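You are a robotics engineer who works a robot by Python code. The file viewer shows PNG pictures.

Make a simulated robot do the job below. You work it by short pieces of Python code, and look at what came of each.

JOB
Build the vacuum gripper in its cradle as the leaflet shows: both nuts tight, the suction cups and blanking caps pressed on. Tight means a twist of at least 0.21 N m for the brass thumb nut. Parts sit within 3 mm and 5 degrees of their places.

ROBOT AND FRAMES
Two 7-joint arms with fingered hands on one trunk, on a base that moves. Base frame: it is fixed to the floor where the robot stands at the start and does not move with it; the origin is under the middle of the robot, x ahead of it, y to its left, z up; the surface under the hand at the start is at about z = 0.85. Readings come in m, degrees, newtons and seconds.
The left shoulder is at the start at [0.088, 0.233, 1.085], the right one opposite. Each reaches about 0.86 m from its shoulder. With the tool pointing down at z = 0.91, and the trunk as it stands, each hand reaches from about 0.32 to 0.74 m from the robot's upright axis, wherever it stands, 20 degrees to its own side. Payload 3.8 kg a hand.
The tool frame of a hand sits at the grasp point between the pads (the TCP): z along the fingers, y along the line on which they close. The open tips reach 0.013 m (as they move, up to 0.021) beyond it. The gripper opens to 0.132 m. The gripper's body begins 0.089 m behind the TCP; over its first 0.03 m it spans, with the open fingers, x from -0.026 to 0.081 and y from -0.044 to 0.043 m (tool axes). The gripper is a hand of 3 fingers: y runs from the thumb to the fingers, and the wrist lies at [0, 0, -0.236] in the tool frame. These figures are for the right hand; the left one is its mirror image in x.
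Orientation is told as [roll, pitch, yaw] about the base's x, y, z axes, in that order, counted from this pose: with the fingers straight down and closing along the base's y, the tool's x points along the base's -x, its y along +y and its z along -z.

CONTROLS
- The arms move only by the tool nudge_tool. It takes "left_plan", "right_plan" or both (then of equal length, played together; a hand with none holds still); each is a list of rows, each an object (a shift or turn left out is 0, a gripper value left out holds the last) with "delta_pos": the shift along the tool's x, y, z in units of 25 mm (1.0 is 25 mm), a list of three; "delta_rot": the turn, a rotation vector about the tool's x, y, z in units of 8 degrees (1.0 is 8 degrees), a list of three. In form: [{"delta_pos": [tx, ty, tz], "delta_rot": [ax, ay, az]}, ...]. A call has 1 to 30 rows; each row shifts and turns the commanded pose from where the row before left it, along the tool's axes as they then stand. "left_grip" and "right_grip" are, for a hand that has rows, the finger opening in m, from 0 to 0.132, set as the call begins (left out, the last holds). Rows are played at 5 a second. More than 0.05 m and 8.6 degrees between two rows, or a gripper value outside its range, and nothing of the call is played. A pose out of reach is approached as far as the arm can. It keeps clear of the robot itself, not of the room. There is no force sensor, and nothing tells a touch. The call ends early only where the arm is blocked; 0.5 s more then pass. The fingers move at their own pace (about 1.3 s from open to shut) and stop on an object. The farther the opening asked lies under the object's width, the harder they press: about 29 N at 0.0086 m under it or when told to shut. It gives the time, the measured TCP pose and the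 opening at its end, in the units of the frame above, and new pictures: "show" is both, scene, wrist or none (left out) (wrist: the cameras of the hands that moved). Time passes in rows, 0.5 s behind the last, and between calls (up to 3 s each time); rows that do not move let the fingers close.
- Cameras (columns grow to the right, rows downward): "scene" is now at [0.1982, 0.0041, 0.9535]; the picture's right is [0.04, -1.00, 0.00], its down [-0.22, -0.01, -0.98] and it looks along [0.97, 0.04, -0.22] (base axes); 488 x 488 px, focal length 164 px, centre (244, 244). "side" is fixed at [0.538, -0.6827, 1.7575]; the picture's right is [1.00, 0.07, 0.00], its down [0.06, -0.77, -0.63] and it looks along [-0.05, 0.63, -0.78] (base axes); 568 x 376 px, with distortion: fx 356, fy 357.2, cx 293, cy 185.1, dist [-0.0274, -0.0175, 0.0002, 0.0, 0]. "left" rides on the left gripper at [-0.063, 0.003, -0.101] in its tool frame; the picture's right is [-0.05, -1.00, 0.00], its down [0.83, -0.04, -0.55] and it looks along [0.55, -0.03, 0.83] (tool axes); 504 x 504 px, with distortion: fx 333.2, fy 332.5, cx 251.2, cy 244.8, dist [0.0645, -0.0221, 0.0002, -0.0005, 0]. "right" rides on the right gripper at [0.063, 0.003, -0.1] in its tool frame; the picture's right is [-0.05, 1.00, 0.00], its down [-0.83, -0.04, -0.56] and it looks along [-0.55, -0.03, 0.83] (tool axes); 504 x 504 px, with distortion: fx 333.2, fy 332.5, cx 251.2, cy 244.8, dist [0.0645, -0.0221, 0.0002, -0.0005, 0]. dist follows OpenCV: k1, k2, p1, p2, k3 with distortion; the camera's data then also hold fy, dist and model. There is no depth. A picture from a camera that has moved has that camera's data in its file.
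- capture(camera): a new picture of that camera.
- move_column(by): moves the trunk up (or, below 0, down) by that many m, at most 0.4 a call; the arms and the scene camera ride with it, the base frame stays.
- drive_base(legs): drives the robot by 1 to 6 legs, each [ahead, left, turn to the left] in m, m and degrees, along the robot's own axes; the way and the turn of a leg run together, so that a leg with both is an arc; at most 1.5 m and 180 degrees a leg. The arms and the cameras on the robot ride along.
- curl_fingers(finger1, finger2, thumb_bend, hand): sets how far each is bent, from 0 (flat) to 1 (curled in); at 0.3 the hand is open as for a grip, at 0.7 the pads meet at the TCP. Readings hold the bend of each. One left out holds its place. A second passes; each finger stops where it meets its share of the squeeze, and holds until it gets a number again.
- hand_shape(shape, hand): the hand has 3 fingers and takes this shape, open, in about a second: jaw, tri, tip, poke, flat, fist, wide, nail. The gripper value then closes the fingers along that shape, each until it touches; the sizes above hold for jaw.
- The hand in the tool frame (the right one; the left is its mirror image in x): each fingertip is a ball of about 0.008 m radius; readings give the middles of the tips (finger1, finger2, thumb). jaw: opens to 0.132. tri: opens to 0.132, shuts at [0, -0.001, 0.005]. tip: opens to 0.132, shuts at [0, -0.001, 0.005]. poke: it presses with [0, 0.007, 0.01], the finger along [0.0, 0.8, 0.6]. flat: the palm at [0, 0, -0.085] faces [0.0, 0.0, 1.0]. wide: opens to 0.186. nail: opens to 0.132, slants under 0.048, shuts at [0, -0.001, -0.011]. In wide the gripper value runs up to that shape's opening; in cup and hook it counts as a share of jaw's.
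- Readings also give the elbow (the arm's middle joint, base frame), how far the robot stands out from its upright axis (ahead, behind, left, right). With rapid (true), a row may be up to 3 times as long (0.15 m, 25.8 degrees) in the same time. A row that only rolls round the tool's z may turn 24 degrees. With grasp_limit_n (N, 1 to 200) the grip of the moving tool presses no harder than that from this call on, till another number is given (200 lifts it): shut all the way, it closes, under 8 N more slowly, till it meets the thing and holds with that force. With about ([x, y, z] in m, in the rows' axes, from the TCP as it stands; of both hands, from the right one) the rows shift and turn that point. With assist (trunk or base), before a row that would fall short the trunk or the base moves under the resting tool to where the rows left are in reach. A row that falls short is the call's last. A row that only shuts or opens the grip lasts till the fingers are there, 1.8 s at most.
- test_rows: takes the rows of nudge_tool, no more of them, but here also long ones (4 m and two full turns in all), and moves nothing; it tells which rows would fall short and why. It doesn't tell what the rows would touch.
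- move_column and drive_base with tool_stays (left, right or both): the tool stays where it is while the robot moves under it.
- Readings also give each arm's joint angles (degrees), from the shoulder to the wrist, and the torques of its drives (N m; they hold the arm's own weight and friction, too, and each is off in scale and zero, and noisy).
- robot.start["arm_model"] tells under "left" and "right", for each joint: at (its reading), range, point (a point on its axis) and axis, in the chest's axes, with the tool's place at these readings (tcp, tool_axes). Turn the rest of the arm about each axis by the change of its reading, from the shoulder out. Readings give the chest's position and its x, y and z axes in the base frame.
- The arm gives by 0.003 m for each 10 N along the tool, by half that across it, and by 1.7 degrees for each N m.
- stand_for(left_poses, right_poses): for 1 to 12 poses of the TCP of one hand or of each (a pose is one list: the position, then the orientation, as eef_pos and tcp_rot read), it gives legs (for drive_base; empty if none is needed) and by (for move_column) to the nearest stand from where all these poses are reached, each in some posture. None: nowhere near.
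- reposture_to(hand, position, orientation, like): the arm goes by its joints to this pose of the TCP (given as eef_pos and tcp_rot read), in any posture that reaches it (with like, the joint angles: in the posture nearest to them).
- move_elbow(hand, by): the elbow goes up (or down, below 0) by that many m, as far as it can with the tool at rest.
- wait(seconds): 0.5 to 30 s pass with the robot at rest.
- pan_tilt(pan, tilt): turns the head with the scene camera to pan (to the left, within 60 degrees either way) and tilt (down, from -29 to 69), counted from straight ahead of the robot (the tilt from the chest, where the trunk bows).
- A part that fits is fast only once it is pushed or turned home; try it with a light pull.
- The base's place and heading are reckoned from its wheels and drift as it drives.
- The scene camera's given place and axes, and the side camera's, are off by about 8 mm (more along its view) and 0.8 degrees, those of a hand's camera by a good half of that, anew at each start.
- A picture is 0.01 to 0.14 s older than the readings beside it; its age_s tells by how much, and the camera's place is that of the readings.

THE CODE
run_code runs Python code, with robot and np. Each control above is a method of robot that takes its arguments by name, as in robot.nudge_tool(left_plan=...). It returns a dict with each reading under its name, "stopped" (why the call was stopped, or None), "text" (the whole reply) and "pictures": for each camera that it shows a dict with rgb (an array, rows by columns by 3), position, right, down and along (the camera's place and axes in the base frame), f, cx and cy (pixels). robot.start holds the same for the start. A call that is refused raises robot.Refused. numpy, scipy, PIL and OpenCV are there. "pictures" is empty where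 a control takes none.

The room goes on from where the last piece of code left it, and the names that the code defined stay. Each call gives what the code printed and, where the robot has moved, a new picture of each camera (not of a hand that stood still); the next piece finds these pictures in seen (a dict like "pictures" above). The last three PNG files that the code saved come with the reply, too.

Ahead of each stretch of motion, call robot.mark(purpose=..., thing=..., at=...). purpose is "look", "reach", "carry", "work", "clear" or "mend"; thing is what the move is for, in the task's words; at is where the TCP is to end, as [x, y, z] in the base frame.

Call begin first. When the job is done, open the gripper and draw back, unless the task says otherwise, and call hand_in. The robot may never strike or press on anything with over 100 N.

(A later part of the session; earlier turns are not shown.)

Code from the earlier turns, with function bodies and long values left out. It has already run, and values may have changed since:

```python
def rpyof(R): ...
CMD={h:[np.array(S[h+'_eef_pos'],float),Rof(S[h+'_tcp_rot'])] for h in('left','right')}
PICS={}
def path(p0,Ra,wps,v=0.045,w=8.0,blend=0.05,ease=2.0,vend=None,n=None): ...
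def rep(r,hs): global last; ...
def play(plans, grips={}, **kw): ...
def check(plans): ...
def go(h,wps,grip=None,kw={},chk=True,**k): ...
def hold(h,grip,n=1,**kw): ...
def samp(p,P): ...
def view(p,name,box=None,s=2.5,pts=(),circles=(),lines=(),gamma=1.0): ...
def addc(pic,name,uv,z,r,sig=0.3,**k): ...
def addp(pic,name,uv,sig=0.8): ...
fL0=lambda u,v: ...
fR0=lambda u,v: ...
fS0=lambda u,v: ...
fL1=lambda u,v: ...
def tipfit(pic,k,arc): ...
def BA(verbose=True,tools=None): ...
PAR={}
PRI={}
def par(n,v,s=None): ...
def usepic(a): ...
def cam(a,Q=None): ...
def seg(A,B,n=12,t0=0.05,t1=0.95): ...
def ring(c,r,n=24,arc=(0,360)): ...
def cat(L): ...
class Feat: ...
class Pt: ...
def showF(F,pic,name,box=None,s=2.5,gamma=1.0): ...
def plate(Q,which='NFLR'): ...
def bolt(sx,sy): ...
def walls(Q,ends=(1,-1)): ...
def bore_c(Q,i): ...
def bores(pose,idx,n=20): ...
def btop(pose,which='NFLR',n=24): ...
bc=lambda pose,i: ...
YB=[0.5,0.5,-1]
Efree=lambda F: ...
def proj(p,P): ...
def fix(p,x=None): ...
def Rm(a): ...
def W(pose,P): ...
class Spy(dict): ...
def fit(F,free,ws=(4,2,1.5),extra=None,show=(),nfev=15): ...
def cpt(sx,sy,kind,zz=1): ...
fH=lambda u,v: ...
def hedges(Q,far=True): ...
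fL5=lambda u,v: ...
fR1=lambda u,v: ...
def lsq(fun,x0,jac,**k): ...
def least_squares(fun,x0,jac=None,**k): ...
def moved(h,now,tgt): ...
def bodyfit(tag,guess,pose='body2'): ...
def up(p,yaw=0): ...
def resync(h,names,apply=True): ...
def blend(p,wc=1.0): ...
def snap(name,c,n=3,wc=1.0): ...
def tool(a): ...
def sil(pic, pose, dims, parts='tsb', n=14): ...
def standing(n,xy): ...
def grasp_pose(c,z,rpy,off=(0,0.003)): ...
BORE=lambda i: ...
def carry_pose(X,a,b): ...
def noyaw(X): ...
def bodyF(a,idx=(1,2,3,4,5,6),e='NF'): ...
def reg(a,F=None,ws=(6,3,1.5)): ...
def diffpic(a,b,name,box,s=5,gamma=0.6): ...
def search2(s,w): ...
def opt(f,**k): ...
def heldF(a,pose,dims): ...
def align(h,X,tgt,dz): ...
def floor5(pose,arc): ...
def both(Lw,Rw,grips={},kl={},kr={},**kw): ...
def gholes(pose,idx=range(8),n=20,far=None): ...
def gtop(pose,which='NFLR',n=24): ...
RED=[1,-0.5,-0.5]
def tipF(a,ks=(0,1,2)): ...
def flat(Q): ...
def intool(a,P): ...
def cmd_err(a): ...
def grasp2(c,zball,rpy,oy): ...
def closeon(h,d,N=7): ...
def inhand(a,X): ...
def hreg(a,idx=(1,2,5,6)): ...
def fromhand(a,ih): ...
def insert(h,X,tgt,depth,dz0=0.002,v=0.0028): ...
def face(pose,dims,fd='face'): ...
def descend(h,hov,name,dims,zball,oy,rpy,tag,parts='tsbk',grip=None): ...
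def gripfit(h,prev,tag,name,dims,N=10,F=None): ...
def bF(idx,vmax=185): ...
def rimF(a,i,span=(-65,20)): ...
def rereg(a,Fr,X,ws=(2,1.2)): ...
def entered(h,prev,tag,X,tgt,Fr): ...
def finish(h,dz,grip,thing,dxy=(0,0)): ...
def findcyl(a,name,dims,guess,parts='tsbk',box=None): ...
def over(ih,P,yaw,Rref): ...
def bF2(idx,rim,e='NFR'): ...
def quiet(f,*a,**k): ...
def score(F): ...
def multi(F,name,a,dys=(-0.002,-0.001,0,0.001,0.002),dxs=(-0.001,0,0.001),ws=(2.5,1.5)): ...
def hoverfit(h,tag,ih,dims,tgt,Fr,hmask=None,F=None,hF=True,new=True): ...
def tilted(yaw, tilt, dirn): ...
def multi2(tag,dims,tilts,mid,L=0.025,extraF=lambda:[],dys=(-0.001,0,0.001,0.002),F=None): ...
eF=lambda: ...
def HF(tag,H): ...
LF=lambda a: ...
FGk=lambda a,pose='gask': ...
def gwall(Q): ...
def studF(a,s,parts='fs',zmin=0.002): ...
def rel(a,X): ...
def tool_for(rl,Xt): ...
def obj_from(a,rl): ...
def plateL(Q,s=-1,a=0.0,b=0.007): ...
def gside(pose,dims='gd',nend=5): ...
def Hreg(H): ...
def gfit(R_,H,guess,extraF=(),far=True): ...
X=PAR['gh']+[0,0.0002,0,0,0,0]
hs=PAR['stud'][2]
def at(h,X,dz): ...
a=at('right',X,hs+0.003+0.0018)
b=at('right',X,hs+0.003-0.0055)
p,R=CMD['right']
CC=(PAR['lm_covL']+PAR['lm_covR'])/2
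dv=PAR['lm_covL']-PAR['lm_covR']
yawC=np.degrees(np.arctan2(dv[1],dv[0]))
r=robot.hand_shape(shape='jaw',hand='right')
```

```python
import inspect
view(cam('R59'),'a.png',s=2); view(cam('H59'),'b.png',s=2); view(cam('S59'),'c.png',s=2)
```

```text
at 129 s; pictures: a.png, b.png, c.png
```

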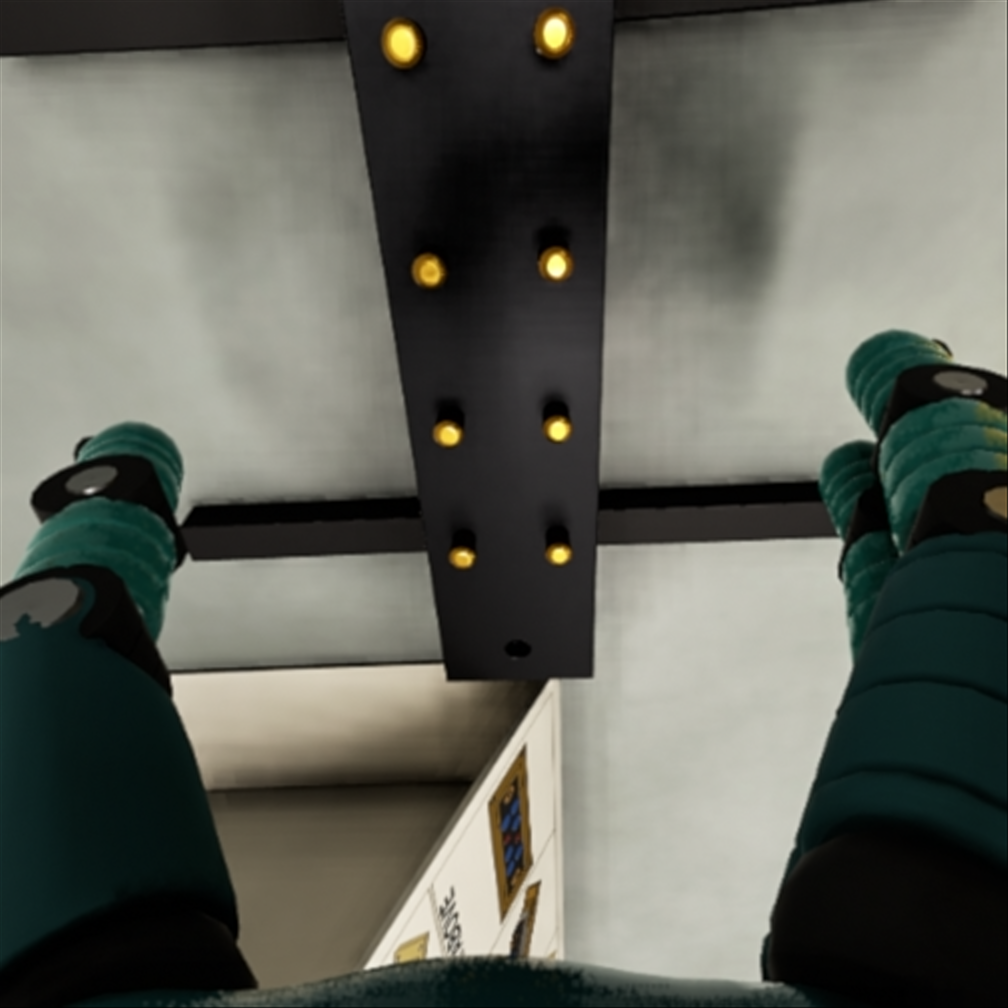

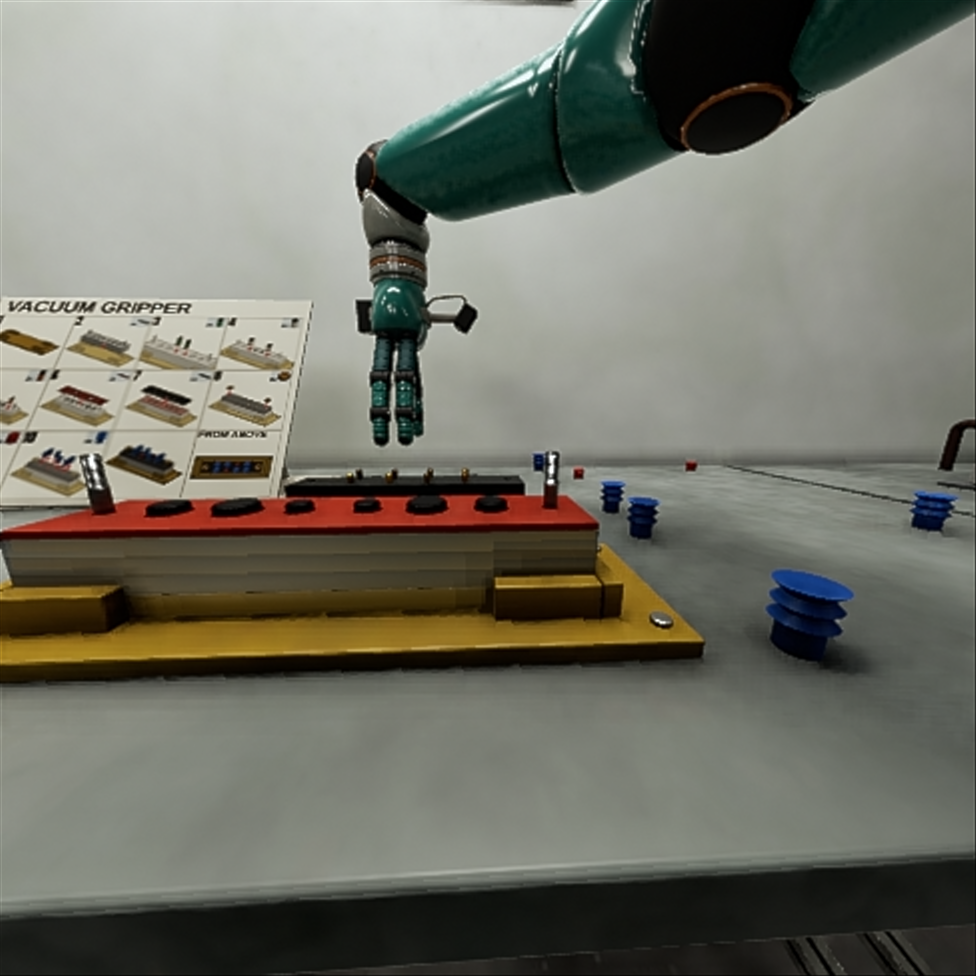

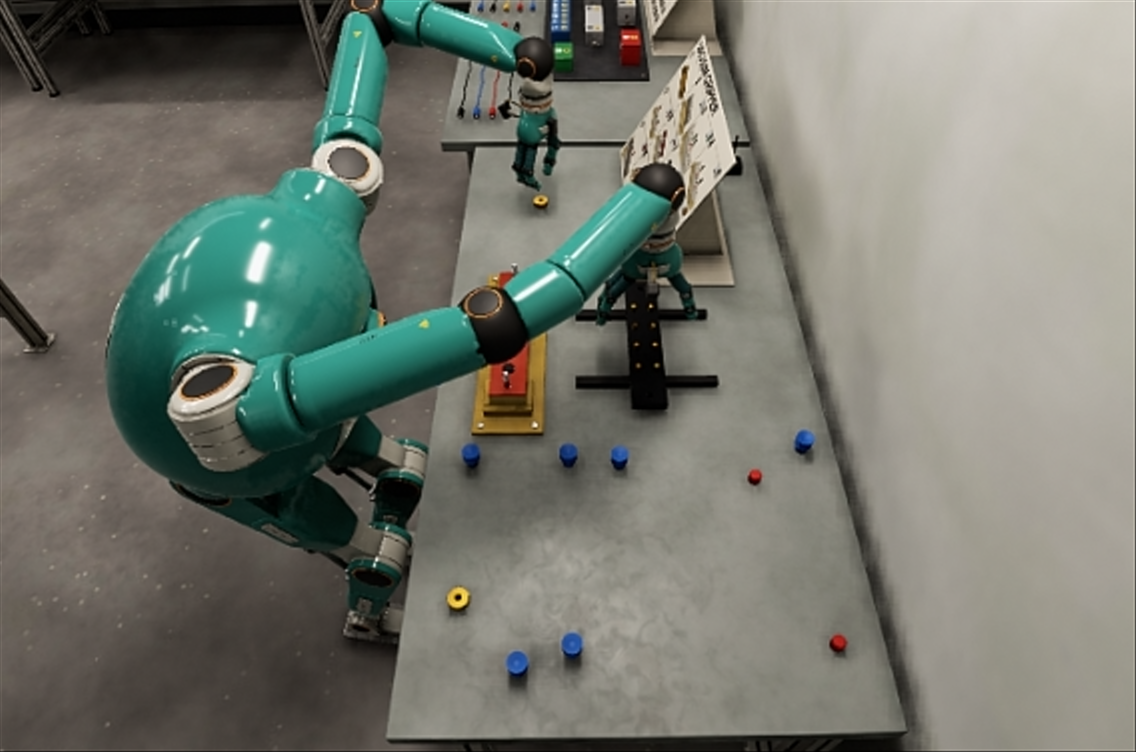

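```python
print({k:np.round(PAR[k],4) for k in ['gd','bd','stud','body','gh','cd']})
print([k for k in PAR if not k.startswith('E_')])
view(cam('R59'),'a.png',box=(160,0,330,200),s=5,gamma=0.55)
view(cam('R59'),'b.png',box=(190,180,330,360),s=5.5,gamma=0.55)
view(cam('H59'),'c.png',box=(130,215,290,265),s=6,gamma=0.6)
print(CMD['right'][0],rpyof(CMD['right'][1]),tool('R59')[0])
```

```text
{'gd': array([0.028 , 0.1354, 0.003 , 0.0077, 0.0116, 0.0096, 0.0044, 0.1182]), 'bd': array([0.0281, 0.1355, 0.0405, 0.018 , 0.05  , 0.0851, 0.0071, 0.0111, 0.009 , 0.1175, 0.031 ]), 'stud': array([0.0039, 0.1183, 0.0349, 0.003 , 0.0305]), 'body': array([ 0.3611,  0.0934,  0.9001,  0.    , -0.    ,  0.0847]), 'gh': array([ 0.3594,  0.0937,  0.9417, -0.0023, -0.0079,  0.0864]), 'cd': array([0.0546, 0.1747, 0.0054, 0.0421, 0.1622, 0.0026, 0.0045])}
['cam_left', 'cam_right', 'cam_side', 'cam_scene', 'crad', 'cd', 'cw', 'body0', 'body1', 'bd', 'lm_bF1', 'lm_bF2', 'lm_bF3', 'lm_bF4', 'lm_bN2', 'lm_bN3', 'lm_bN4', 'lm_covL', 'lm_covR', 'lm_cupA', 'lm_cupB', 'lm_cupC', 'lm_cupD', 'lm_gask_fl', 'lm_gask_fr', 'lm_gask_nl', 'lm_gask_nr', 'lm_gr1', 'lm_gr2', 'lm_gy1', 'lm_gy2', 'lm_nut', 'lm_or1', 'lm_or2', 'lm_cap1', 'lm_cap2', 'body2', 'green', 'gr2', 'body', 'held', 'held2', 'depth', 'in3', 'ball', 'gask', 'gd', 'gr1', 'ty_R17', 'ty_L11', 'ty_L10', 'ty_L17', 'ty_L2', 'zt', 'face', 'h20', 'grey', 'gy2', 'gy1', 'orange', 'or1', 'or2', 'faceO', 'or1_', 'gt', 'stud', 'gh']
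[0.5795 0.1121 0.9394] [ 0.      0.     94.9818] [0.5794 0.1121 0.94  ]
at 129 s; pictures: a.png, b.png, c.png
```

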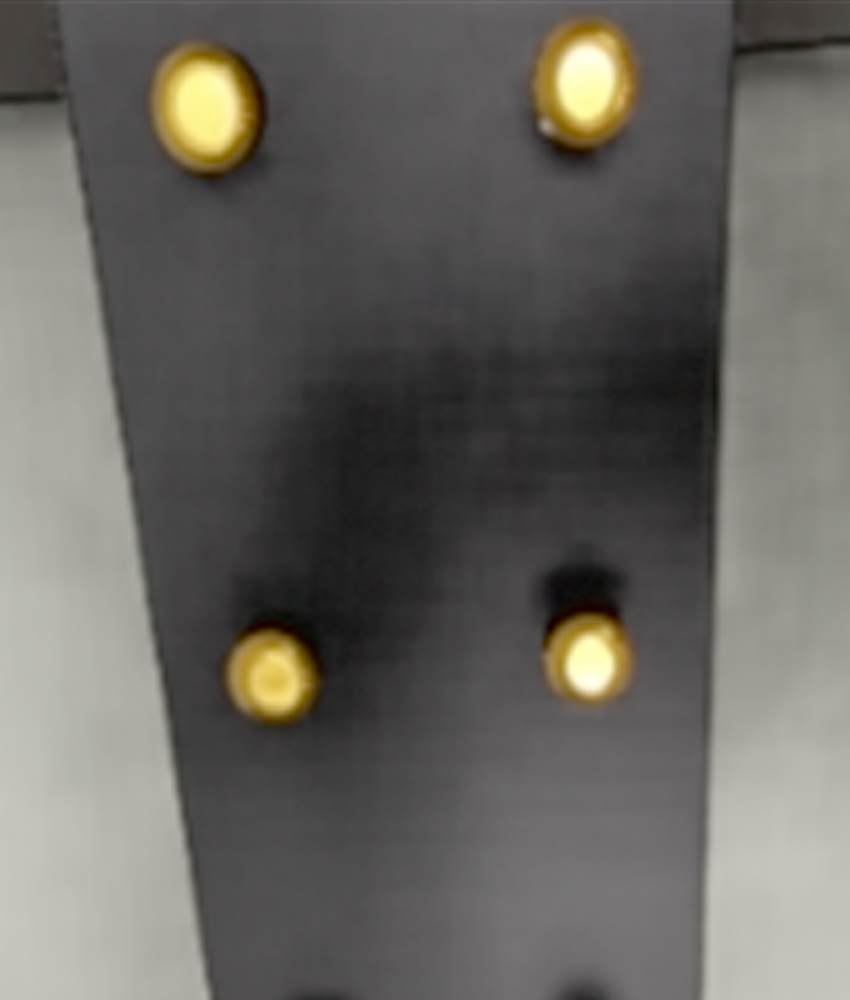

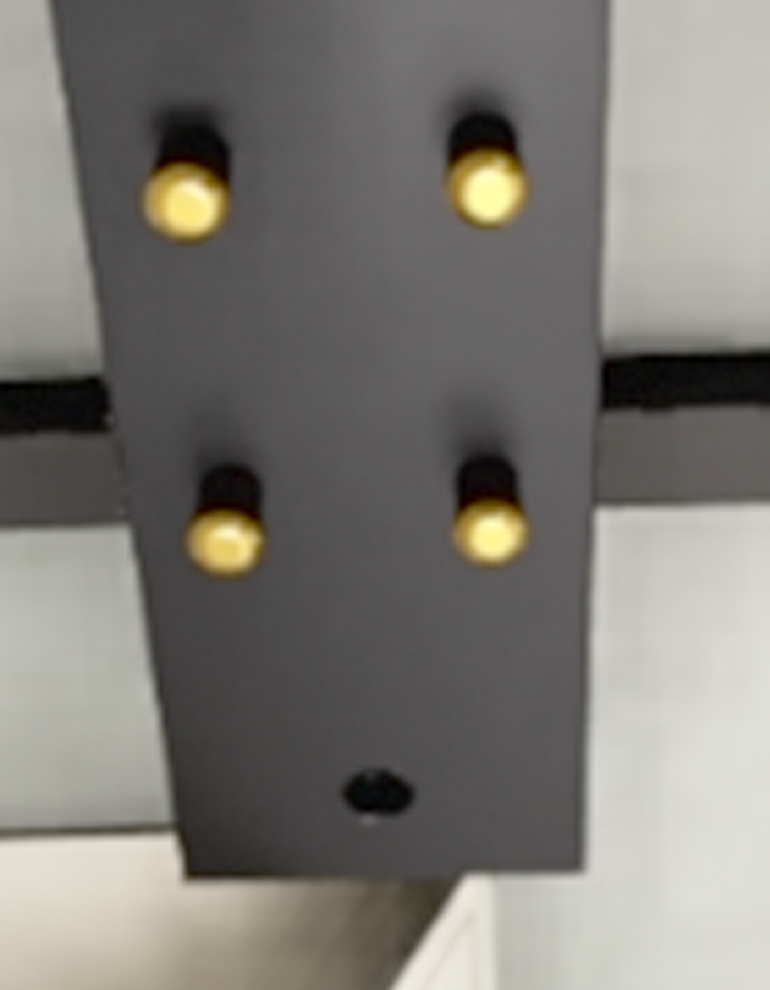

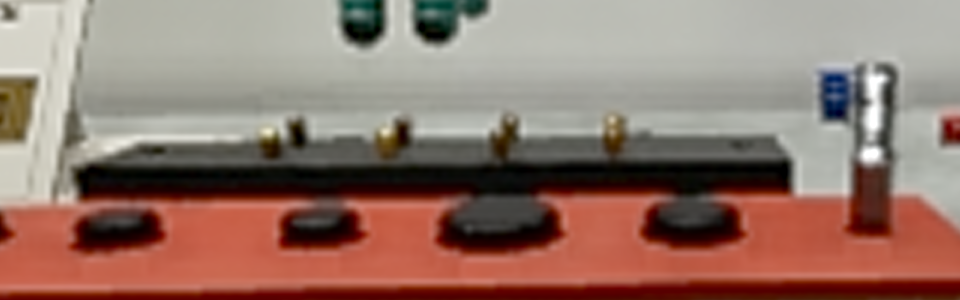

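```python
par('cov',[0.5795,0.1121,0.8794,0,0,np.radians(5)],[.004,.004,.002,.002,.002,.05])
par('cvd',[0.0281,0.1355,0.014,0.0043,0.1183],[.0002,.0004,.002,.001,.0003])   # w,l,t,hole r,hole y
par('bb',[0.015,0.022,0.066,0.0037,0.007,0.0022,0.010],[.002,.002,.003,.001,.003,.001,.003]) # x,y1,y2,bead r,bead z,tip r,tip z
def ctop(pose,which='NFL',n=24):
    def fn(Q):
        w,l=Q['cvd'][:2]; E=dict(N=seg([-w,-l,0],[-w,l,0],n),F=seg([w,-l,0],[w,l,0],n),L=seg([-w,l,0],[w,l,0],10),R=seg([-w,-l,0],[w,-l,0],10))
        t=-Q['cvd'][2]; E['n']=seg([-w,-l,t],[-w,l,t],n); E['v']=seg([-w,-l,t],[-w,-l,0],6,.15,.85); E['u']=seg([-w,l,t],[-w,l,0],6,.15,.85); E['r']=seg([-w,-l,t],[w,-l,t],8)
        return tuple(W(Q[pose],a) for a in cat([E[k] for k in which]))
    return fn
def chole(pose,s=1,n=16): return lambda Q:tuple(W(Q[pose],a) for a in ring([0,s*Q['cvd'][4],0],Q['cvd'][3],n))
def BARB(Q,col,row):  # col 1..4 (left to right), row 'N'/'F'
    b=Q['bb']; return np.array([-b[0] if row=='N' else b[0],[b[2],b[1],-b[1],-b[2]][col-1],0])
ALLB=[(c,r) for c in (1,2,3,4) for r in 'NF']
def beads(pose,which=ALLB,n=14): return lambda Q:tuple(W(Q[pose],a) for a in cat([ring(BARB(Q,c,r)+[0,0,Q['bb'][4]],Q['bb'][3],n) for c,r in which]))
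def tips(pose,which=ALLB,n=10): return lambda Q:tuple(W(Q[pose],a) for a in cat([ring(BARB(Q,c,r)+[0,0,Q['bb'][6]],Q['bb'][5],n) for c,r in which]))
uvb={(4,'N'):(201.3,21.3),(4,'F'):(277.2,16.6),(3,'N'):(214.6,135.6),(3,'F'):(278.0,132.4),(2,'N'):(224,217),(2,'F'):(278.7,214.4),(1,'N'):(231.4,279),(1,'F'):(279.4,277)}
Fp=[Pt('R59',(lambda k:lambda Q:W(Q['cov'],BARB(Q,*k)+[0,0,Q['bb'][6]]))(k),uv,sig=0.7) for k,uv in uvb.items()]
Fp+=[Pt('R59',lambda Q:W(Q['cov'],[0,Q['cvd'][4],0]),(258.8,324.3)),Pt('R59',lambda Q:W(Q['cov'],[-Q['cvd'][0],Q['cvd'][1],0]),(223.8,339.9)),Pt('R59',lambda Q:W(Q['cov'],[Q['cvd'][0],Q['cvd'][1],0]),(296.3,338.4))]
fit(Fp,['cov','bb'],ws=(2,),show=True)
F=[Feat('R59',ctop('cov')),Feat('R59',chole('cov')),Feat('R59',beads('cov'),chan=YB)]+Fp[:8]
fit(F,['cov','bb','cvd'],ws=(3,1.5),show=True)
showF(F,'R59','a.png',box=(150,0,350,360),s=3,gamma=0.6)
```

```text
cov [568.66 111.28 878.8    0.    -0.    -1.06] sd [1.23 1.23 1.16 0.11 0.11 0.58]
bb [13.41 22.06 66.2   3.7   7.    2.2   9.93] sd [1.84 0.45 1.22 1.   3.   1.   1.94]
{'R59': (22, 1.09)}
cov [571.13 111.8  878.59   0.01  -0.01   0.11] sd [0.32 0.88 0.85 0.11 0.11 0.18]
bb [13.82 22.24 66.75  3.04  6.73  2.2   9.03] sd [0.27 0.36 0.88 0.2  1.42 1.   1.41]
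cvd [ 27.97 135.71  14.     4.66 118.2 ] sd [0.15 0.3  2.   0.12 0.25]
{'R59': (58, 0.38)}
at 129 s; pictures: a.png
```

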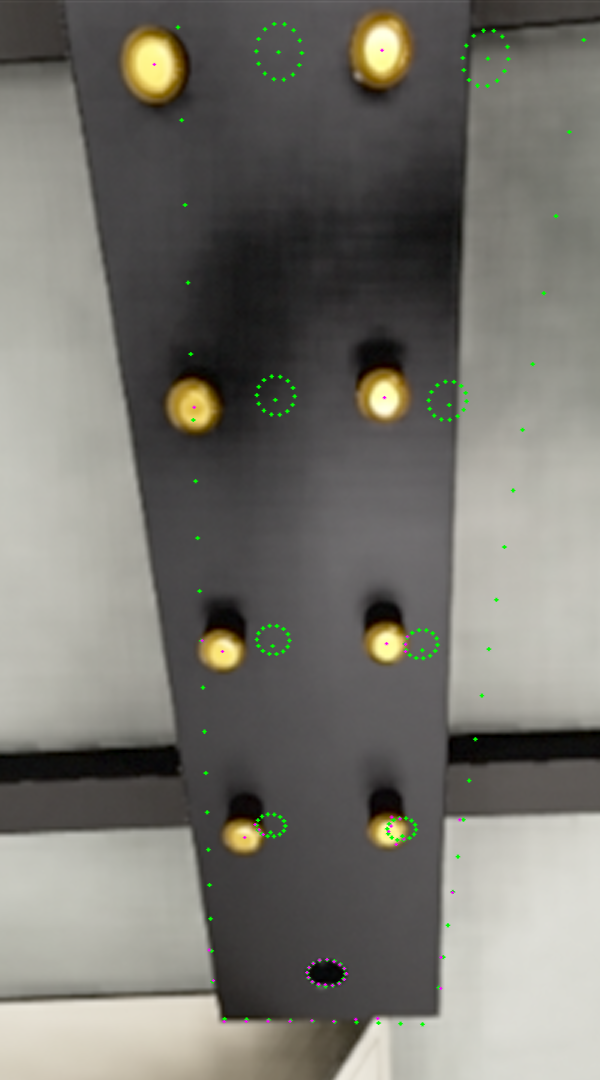

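```python
par('cov',[0.5795,0.1121,0.8794,0,0,np.radians(5)],[.004,.004,.002,.002,.002,.05])
par('cvd',[0.0281,0.1355,0.014,0.0043,0.1183],[.0002,.0004,.002,.001,.0003])
par('bb',[0.015,0.022,0.066,0.0037,0.007,0.0022,0.010],[.002,.002,.003,.001,.003,.001,.003])
sw={'N':'F','F':'N'}
Fp=[Pt('R59',(lambda k:lambda Q:W(Q['cov'],BARB(Q,k[0],sw[k[1]])+[0,0,Q['bb'][6]]))(k),uv,sig=0.7) for k,uv in uvb.items()]
Fp+=[Pt('R59',lambda Q:W(Q['cov'],[0,Q['cvd'][4],0]),(258.8,324.3)),Pt('R59',lambda Q:W(Q['cov'],[Q['cvd'][0],Q['cvd'][1],0]),(223.8,339.9)),Pt('R59',lambda Q:W(Q['cov'],[-Q['cvd'][0],Q['cvd'][1],0]),(296.3,338.4))]
fit(Fp,['cov','bb'],ws=(2,),show=True)
Fcov=[Feat('R59',ctop('cov')),Feat('R59',chole('cov')),Feat('R59',beads('cov'),chan=YB)]+Fp[:8]
fit(Fcov,['cov','bb','cvd'],ws=(3,1.5),show=True)
showF(Fcov,'R59','a.png',box=(150,0,350,360),s=3,gamma=0.6)
```

```text
cov [580.87 112.22 877.92  -0.     0.01   4.87] sd [0.11 1.09 1.01 0.11 0.11 0.09]
bb [15.15 22.25 66.78  3.7   7.    2.2   9.52] sd [0.27 0.4  1.08 1.   3.   1.   1.76]
{'R59': (22, 0.13)}
cov [581.04 111.45 878.77   0.12   0.11   4.91] sd [0.03 0.64 0.65 0.09 0.1  0.03]
bb [15.07 22.06 66.14  3.66  9.9   2.2  10.36] sd [0.15 0.22 0.64 0.05 1.01 1.   1.05]
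cvd [ 27.92 135.38  14.     4.64 118.46] sd [0.11 0.29 2.   0.12 0.24]
{'R59': (187, 0.23)}
at 129 s; pictures: a.png
```

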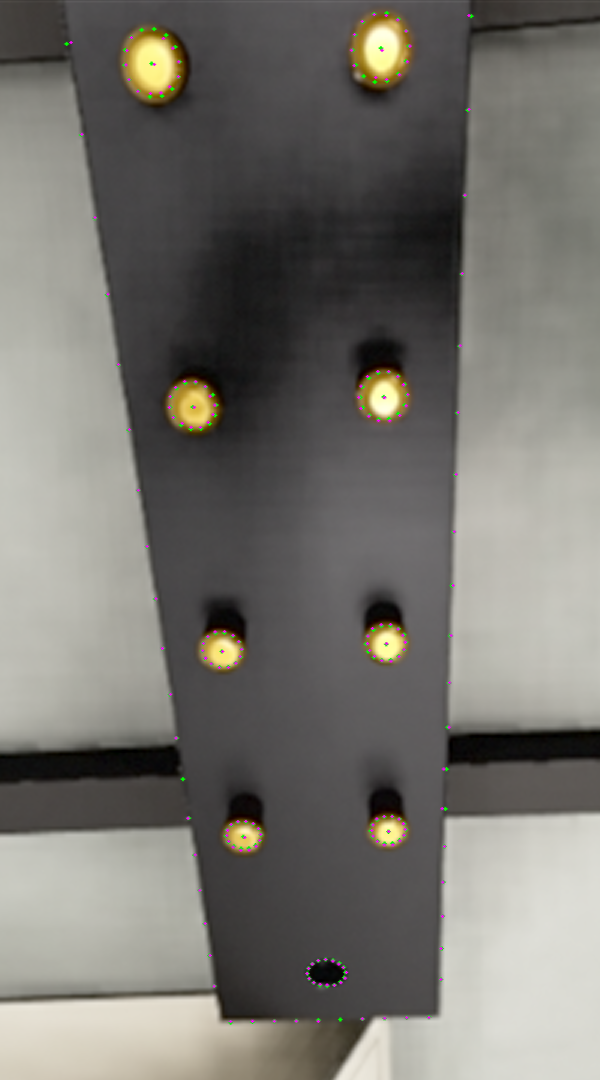

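```python
c=PAR['cov']
tg=np.array([c[0],c[1],c[2]-0.0015])
robot.mark(purpose='reach',thing='cover plate',at=[float(x) for x in tg])
go('right',[(tg,[0,0,90+np.degrees(c[5])])],grip=0.074,v=0.02)
hold('right',0.0,n=1,grasp_limit_n=30)
snap('R60','right')
par('cov1',PAR['cov'],[.003,.003,.003,.02,.02,.02])
F=[Feat('R60',ctop('cov1')),Feat('R60',chole('cov1')),Feat('R60',beads('cov1'),chan=YB)]
fit(F,['cov1'],ws=(6,3,1.5),show=True)
showF(F,'R60','a.png',s=2,gamma=0.6)
```

```text
t=130.5 right pos [0.5806, 0.1131, 0.8768] rot [-0.2, 0.1, 95.1] gap 0.0635 err mm [-0.4  1.6 -0.5] deg [-0.1 -0.2  0.2]
   q [122.3, 10.2, -73.1, 40.3, 90.5, -92.6, -128.9] tau [17.42, 6.02, 4.42, 0.2, -0.09, 0.05, 0.0] bend [0.51, 0.51, 0.51] tips [[0.0116, 0.0396, 0.0052], [-0.0121, 0.0393, 0.0054], [0.0002, -0.0412, 0.0041]]
t=132.3 right pos [0.5808, 0.113, 0.8765] rot [-0.1, 0.1, 95.1] gap 0.0501 err mm [-0.2  1.5 -0.8] deg [-0.1 -0.1  0.2]
   q [122.3, 10.1, -73.1, 40.1, 90.6, -92.7, -129.1] tau [18.17, 5.27, 4.64, 0.06, -0.13, -0.08, 0.01] bend [0.55, 0.55, 0.55] tips [[0.0121, 0.0339, 0.0044], [-0.0117, 0.0333, 0.0052], [0.0008, -0.0332, 0.0039]]
cov1 [580.46 111.43 878.78   0.19   0.4    4.93] sd [0.02 0.05 0.08 0.04 0.13 0.02]
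{'R60': (159, 0.3)}
at 132 s; pictures: scene, right, side, a.png
```

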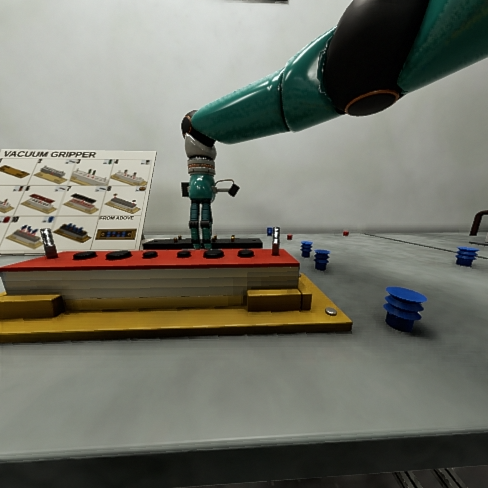

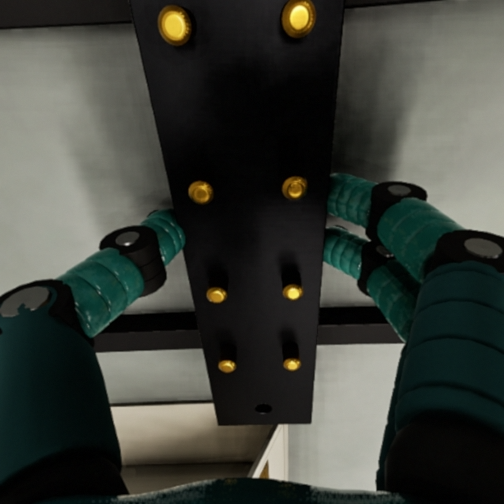

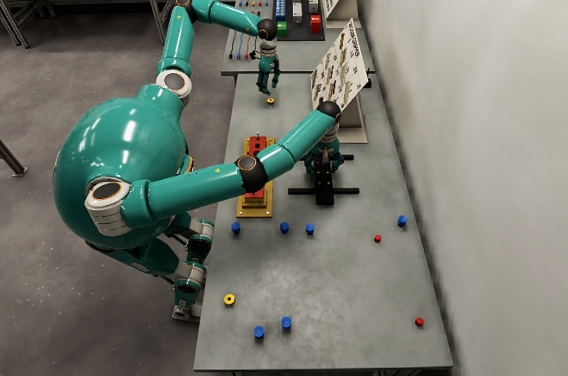

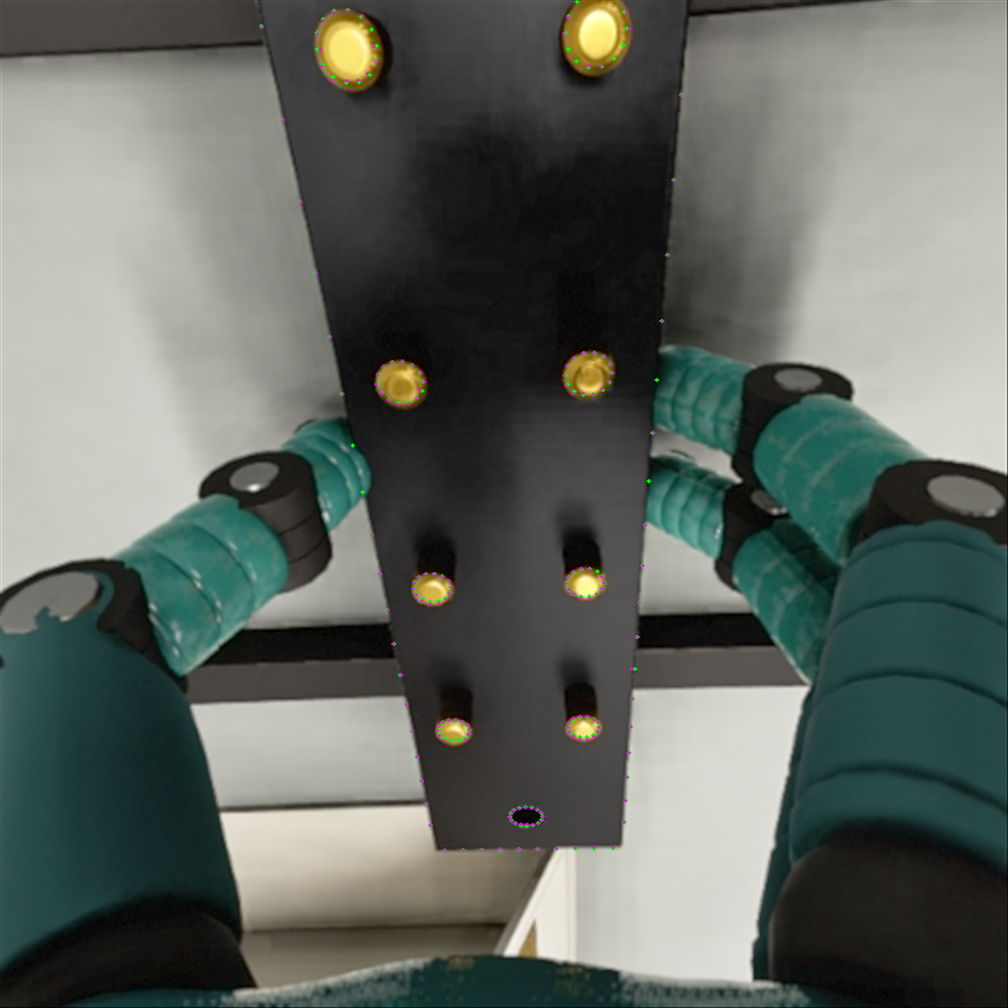

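```python
rlc=rel('R60',PAR['cov1']); print(rlc[0])
Xt=PAR['body'].copy(); Xt[2]=0.9555
c1=PAR['cov1'].copy(); c1[3:5]=0
p,R=moved('right',c1,Xt)
p0=CMD['right'][0]
print(p,rpyof(R))
robot.mark(purpose='carry',thing='cover plate',at=[float(x) for x in p])
go('right',[([p0[0]-0.004,p0[1]-0.008,0.968],None),([p[0],p[1],0.968],R),(p,R)],v=0.03,blend=[0.05,0.012],vend=0.006)
snap('R61','right'); snap('H61','scene'); snap('S61','side')
view(cam('R61'),'a.png',s=2,gamma=0.7); view(cam('H61'),'b.png',box=(0,170,360,350),s=3,gamma=0.7)
```

```text
[ 0.0007  0.0003 -0.0016]
[0.3617 0.0934 0.954 ] [-0.0003 -0.0006 94.8336]
t=135.3 right pos [0.3605, 0.093, 0.9537] rot [-0.2, 0.1, 95.1] gap 0.05 err mm [-1.2 -0.4 -0.3] deg [-0.1 -0.2  0.3]
   q [125.7, 26.4, -66.1, 101.5, 101.7, -97.6, -80.9] tau [14.77, 4.68, 8.04, -1.07, -0.17, 0.15, -0.02] bend [0.55, 0.55, 0.55] tips [[0.0115, 0.0335, 0.0056], [-0.0117, 0.0333, 0.0052], [0.0008, -0.0332, 0.0039]]
at 135 s; pictures: scene, right, side, a.png, b.png
```

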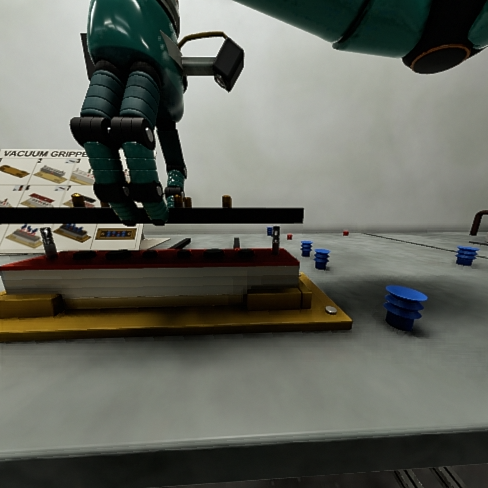

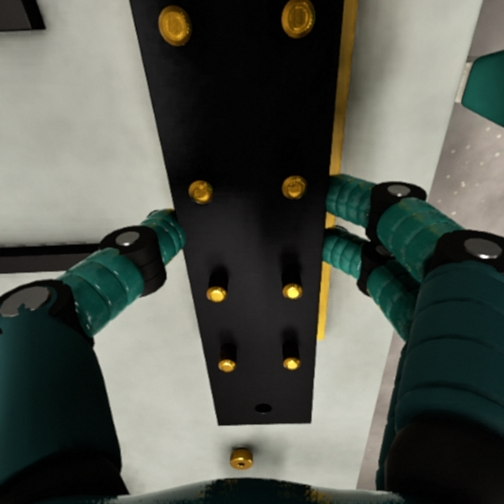

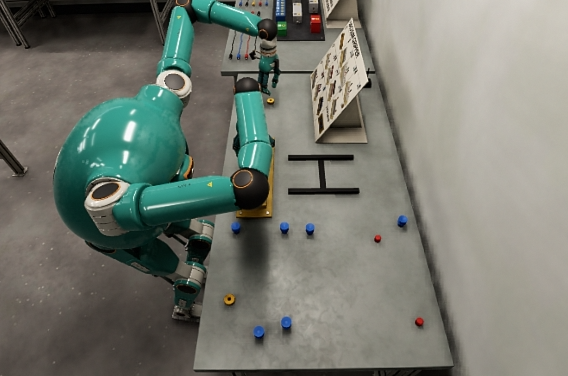

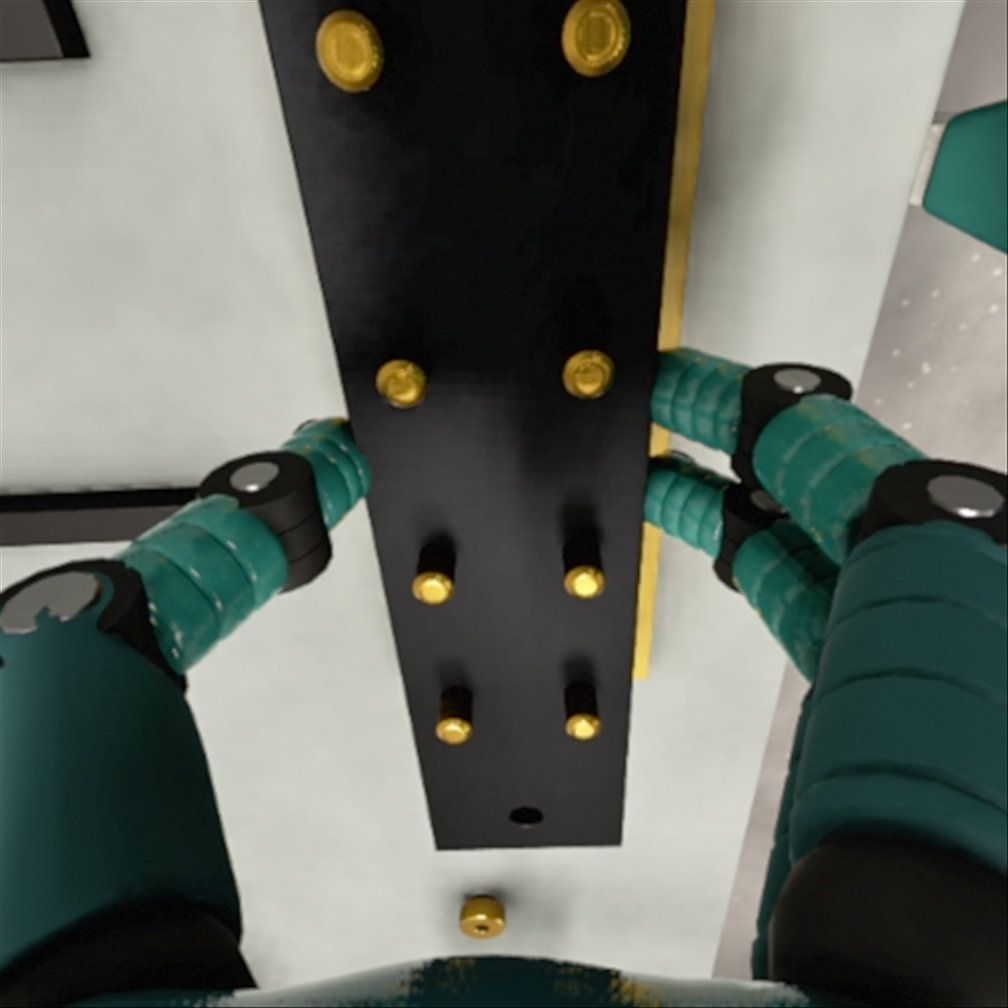

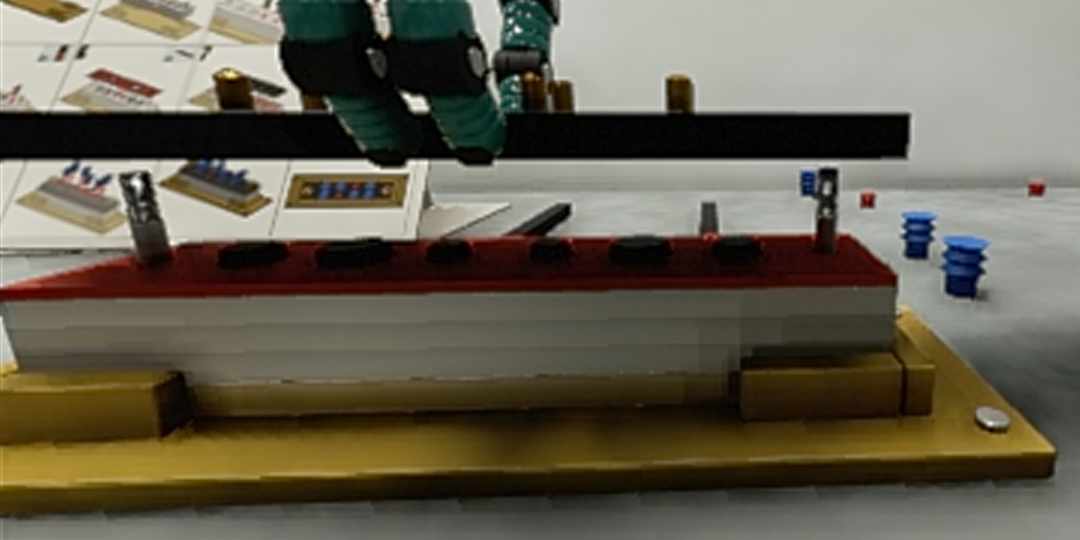

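```python
def cfit(R_,H,guess,free=()):
    par('ch',guess,[.003,.003,.003,.02,.03,.02])
    Fc=[Feat(R_,lambda Q:plate(Q,'N'),chan=YB,mask=lambda uv:(uv[:,0]>318)&((uv[:,1]<170)|(uv[:,1]>265))),Feat(R_,plateL,chan=YB)]
    quiet(fit,Fc,['E_'+R_],ws=(4,2)); Fh=[Feat(H,lambda Q:hedges(Q,False)),Feat(H,btop('body','N'),chan=RED),Feat(H,btop('body','v')),studF(H,1,'s',0.006),studF(H,-1,'s',0.006)]; quiet(fit,Fh,['E_'+H],ws=(2.5,1.5))
    Fg_=[Feat(R_,ctop('ch')),Feat(R_,chole('ch')),Feat(R_,beads('ch'),chan=YB)]; quiet(fit,Fg_,['ch'],ws=(6,3,1.5)); print('hand only',(PAR['ch']-PAR['body'])*([1000]*3+[57.3]*3))
    Fs=[Feat(H,ctop('ch','Nnv',40),sig=0.6,mask=lambda uv:(uv[:,0]<90)|(uv[:,0]>192))]; F=Fc+Fh+Fg_+Fs
    fit(F,['ch','E_'+R_,'E_'+H]+list(free),ws=(3,2,1.5),show=True); print('cover - body',(PAR['ch']-PAR['body'])*([1000]*3+[57.3]*3))
    for s in(1,-1): print('hole - stud top',(W(PAR['ch'],[0,s*0.1183,-PAR['cvd'][2]])-W(PAR['body'],[0,s*0.1183,PAR['stud'][2]]))*1000)
    return F
g=obj_from('R61',rlc); print((g-PAR['body'])*([1000]*3+[57.3]*3))
PRI['cvd']=(PAR['cvd'].copy(),np.array([1e-5,1e-5,.002,1e-5,1e-5]))
F=cfit('R61','H61',g,['cvd'])
showF(F,'R61','a.png',box=(120,0,380,440),s=2.4,gamma=0.7); showF(F,'H61','b.png',box=(0,180,360,350),s=3.5,gamma=0.7)
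```

```text
[-0.2365 -0.9703 55.8807  0.1921  0.2871  0.0986]
hand only [-0.4773 -1.1633 54.8268  0.3032  0.3904  0.112 ]
ch [360.49  93.   954.31   0.3    0.35   4.97] sd [0.16 0.21 0.14 0.05 0.15 0.06]
E_R61 [ 0.43 -0.03  1.02  0.08  0.02  0.03] sd [0.28 0.23 0.2  0.04 0.06 0.06]
E_H61 [-0.01  0.11 -0.34  0.03 -0.09  0.01] sd [0.23 0.22 0.17 0.07 0.06 0.03]
cvd [ 27.91 135.38  13.51   4.64 118.46] sd [0.01 0.01 0.14 0.01 0.01]
{'R61': (177, 0.24), 'H61': (204, 0.23)}
cover - body [-0.6545 -0.3517 54.1921  0.3036  0.3513  0.1162]
hole - stud top [-0.978  -0.3089  6.4552]
hole - stud top [-0.508  -0.2651  5.2018]
at 135 s; pictures: a.png, b.png
```

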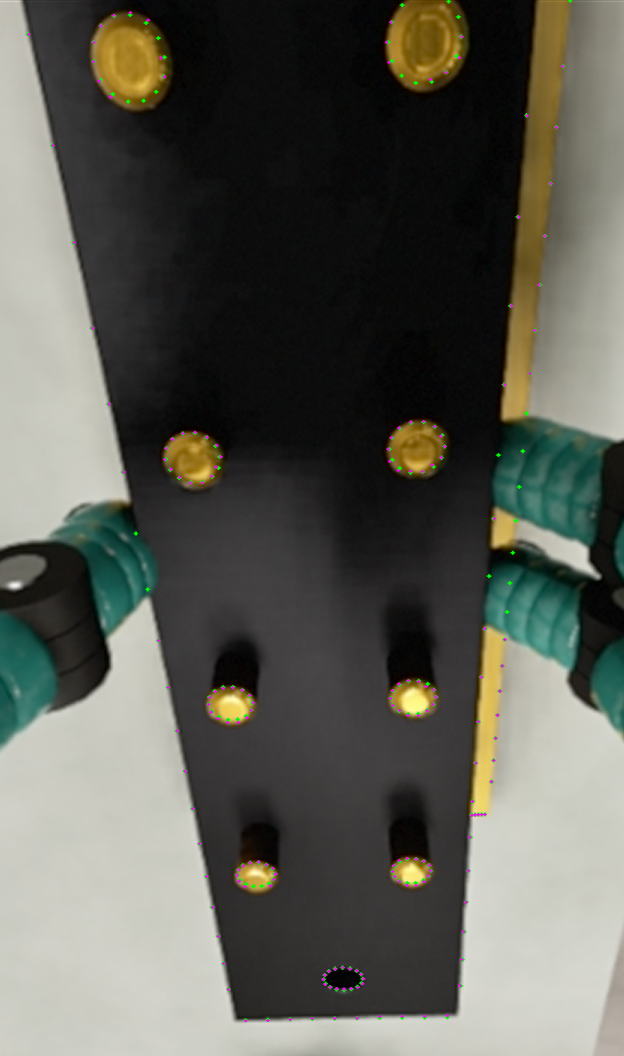

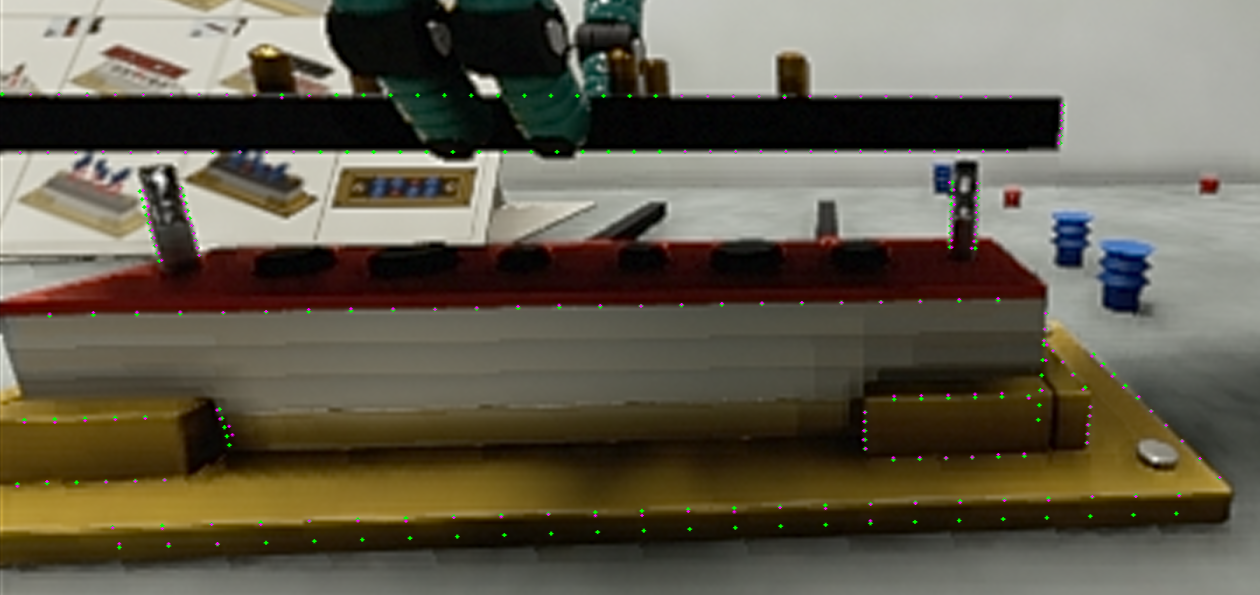

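```python
robot.mark(purpose='carry',thing='cover plate',at=[0.362,0.0937,0.916])
X=PAR['ch'].copy()
a=at('right',X,0.0505); b=at('right',X,0.042)
go('right',[a,b],v=0.004,blend=0.001)
snap('R62','right'); snap('H62','scene')
F=cfit('R62','H62',PAR['body']+[0,0,0.042,0,0,0])
view(cam('R62'),'a.png',box=(120,200,380,480),s=3,gamma=0.7); view(cam('H62'),'b.png',box=(0,180,360,350),s=3.5,gamma=0.7)
```

```text
t=136.7 right pos [0.3611, 0.0935, 0.9406] rot [-0.1, 0.1, 95.1] gap 0.05 err mm [-1.3 -0.2 -1.2] deg [0.2 0.3 0.4]
   q [124.6, 26.2, -67.0, 101.9, 100.3, -96.8, -80.9] tau [15.16, 4.64, 8.32, -0.81, -0.11, 0.07, 0.02] bend [0.55, 0.55, 0.55] tips [[0.0115, 0.0335, 0.0056], [-0.0117, 0.0333, 0.0052], [0.0008, -0.0332, 0.0039]]
hand only [ 0.2567 -0.1885 42.1534  0.3159  0.3104  0.1225]
ch [361.28  93.77 941.97   0.29   0.29   4.99] sd [0.14 0.21 0.13 0.05 0.15 0.06]
E_R62 [ 0.16  0.31  0.6   0.04  0.03 -0.02] sd [0.27 0.23 0.19 0.04 0.07 0.06]
E_H62 [ 0.    0.1  -0.4   0.01 -0.09  0.01] sd [0.23 0.22 0.18 0.08 0.06 0.03]
{'R62': (178, 0.27), 'H62': (197, 0.23)}
cover - body [ 0.1431  0.4176 41.8579  0.2901  0.2926  0.1357]
hole - stud top [-0.2072  0.4549 -5.9068]
hole - stud top [ 0.3445  0.5055 -7.1047]
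at 137 s; pictures: scene, right, side, a.png, b.png
```

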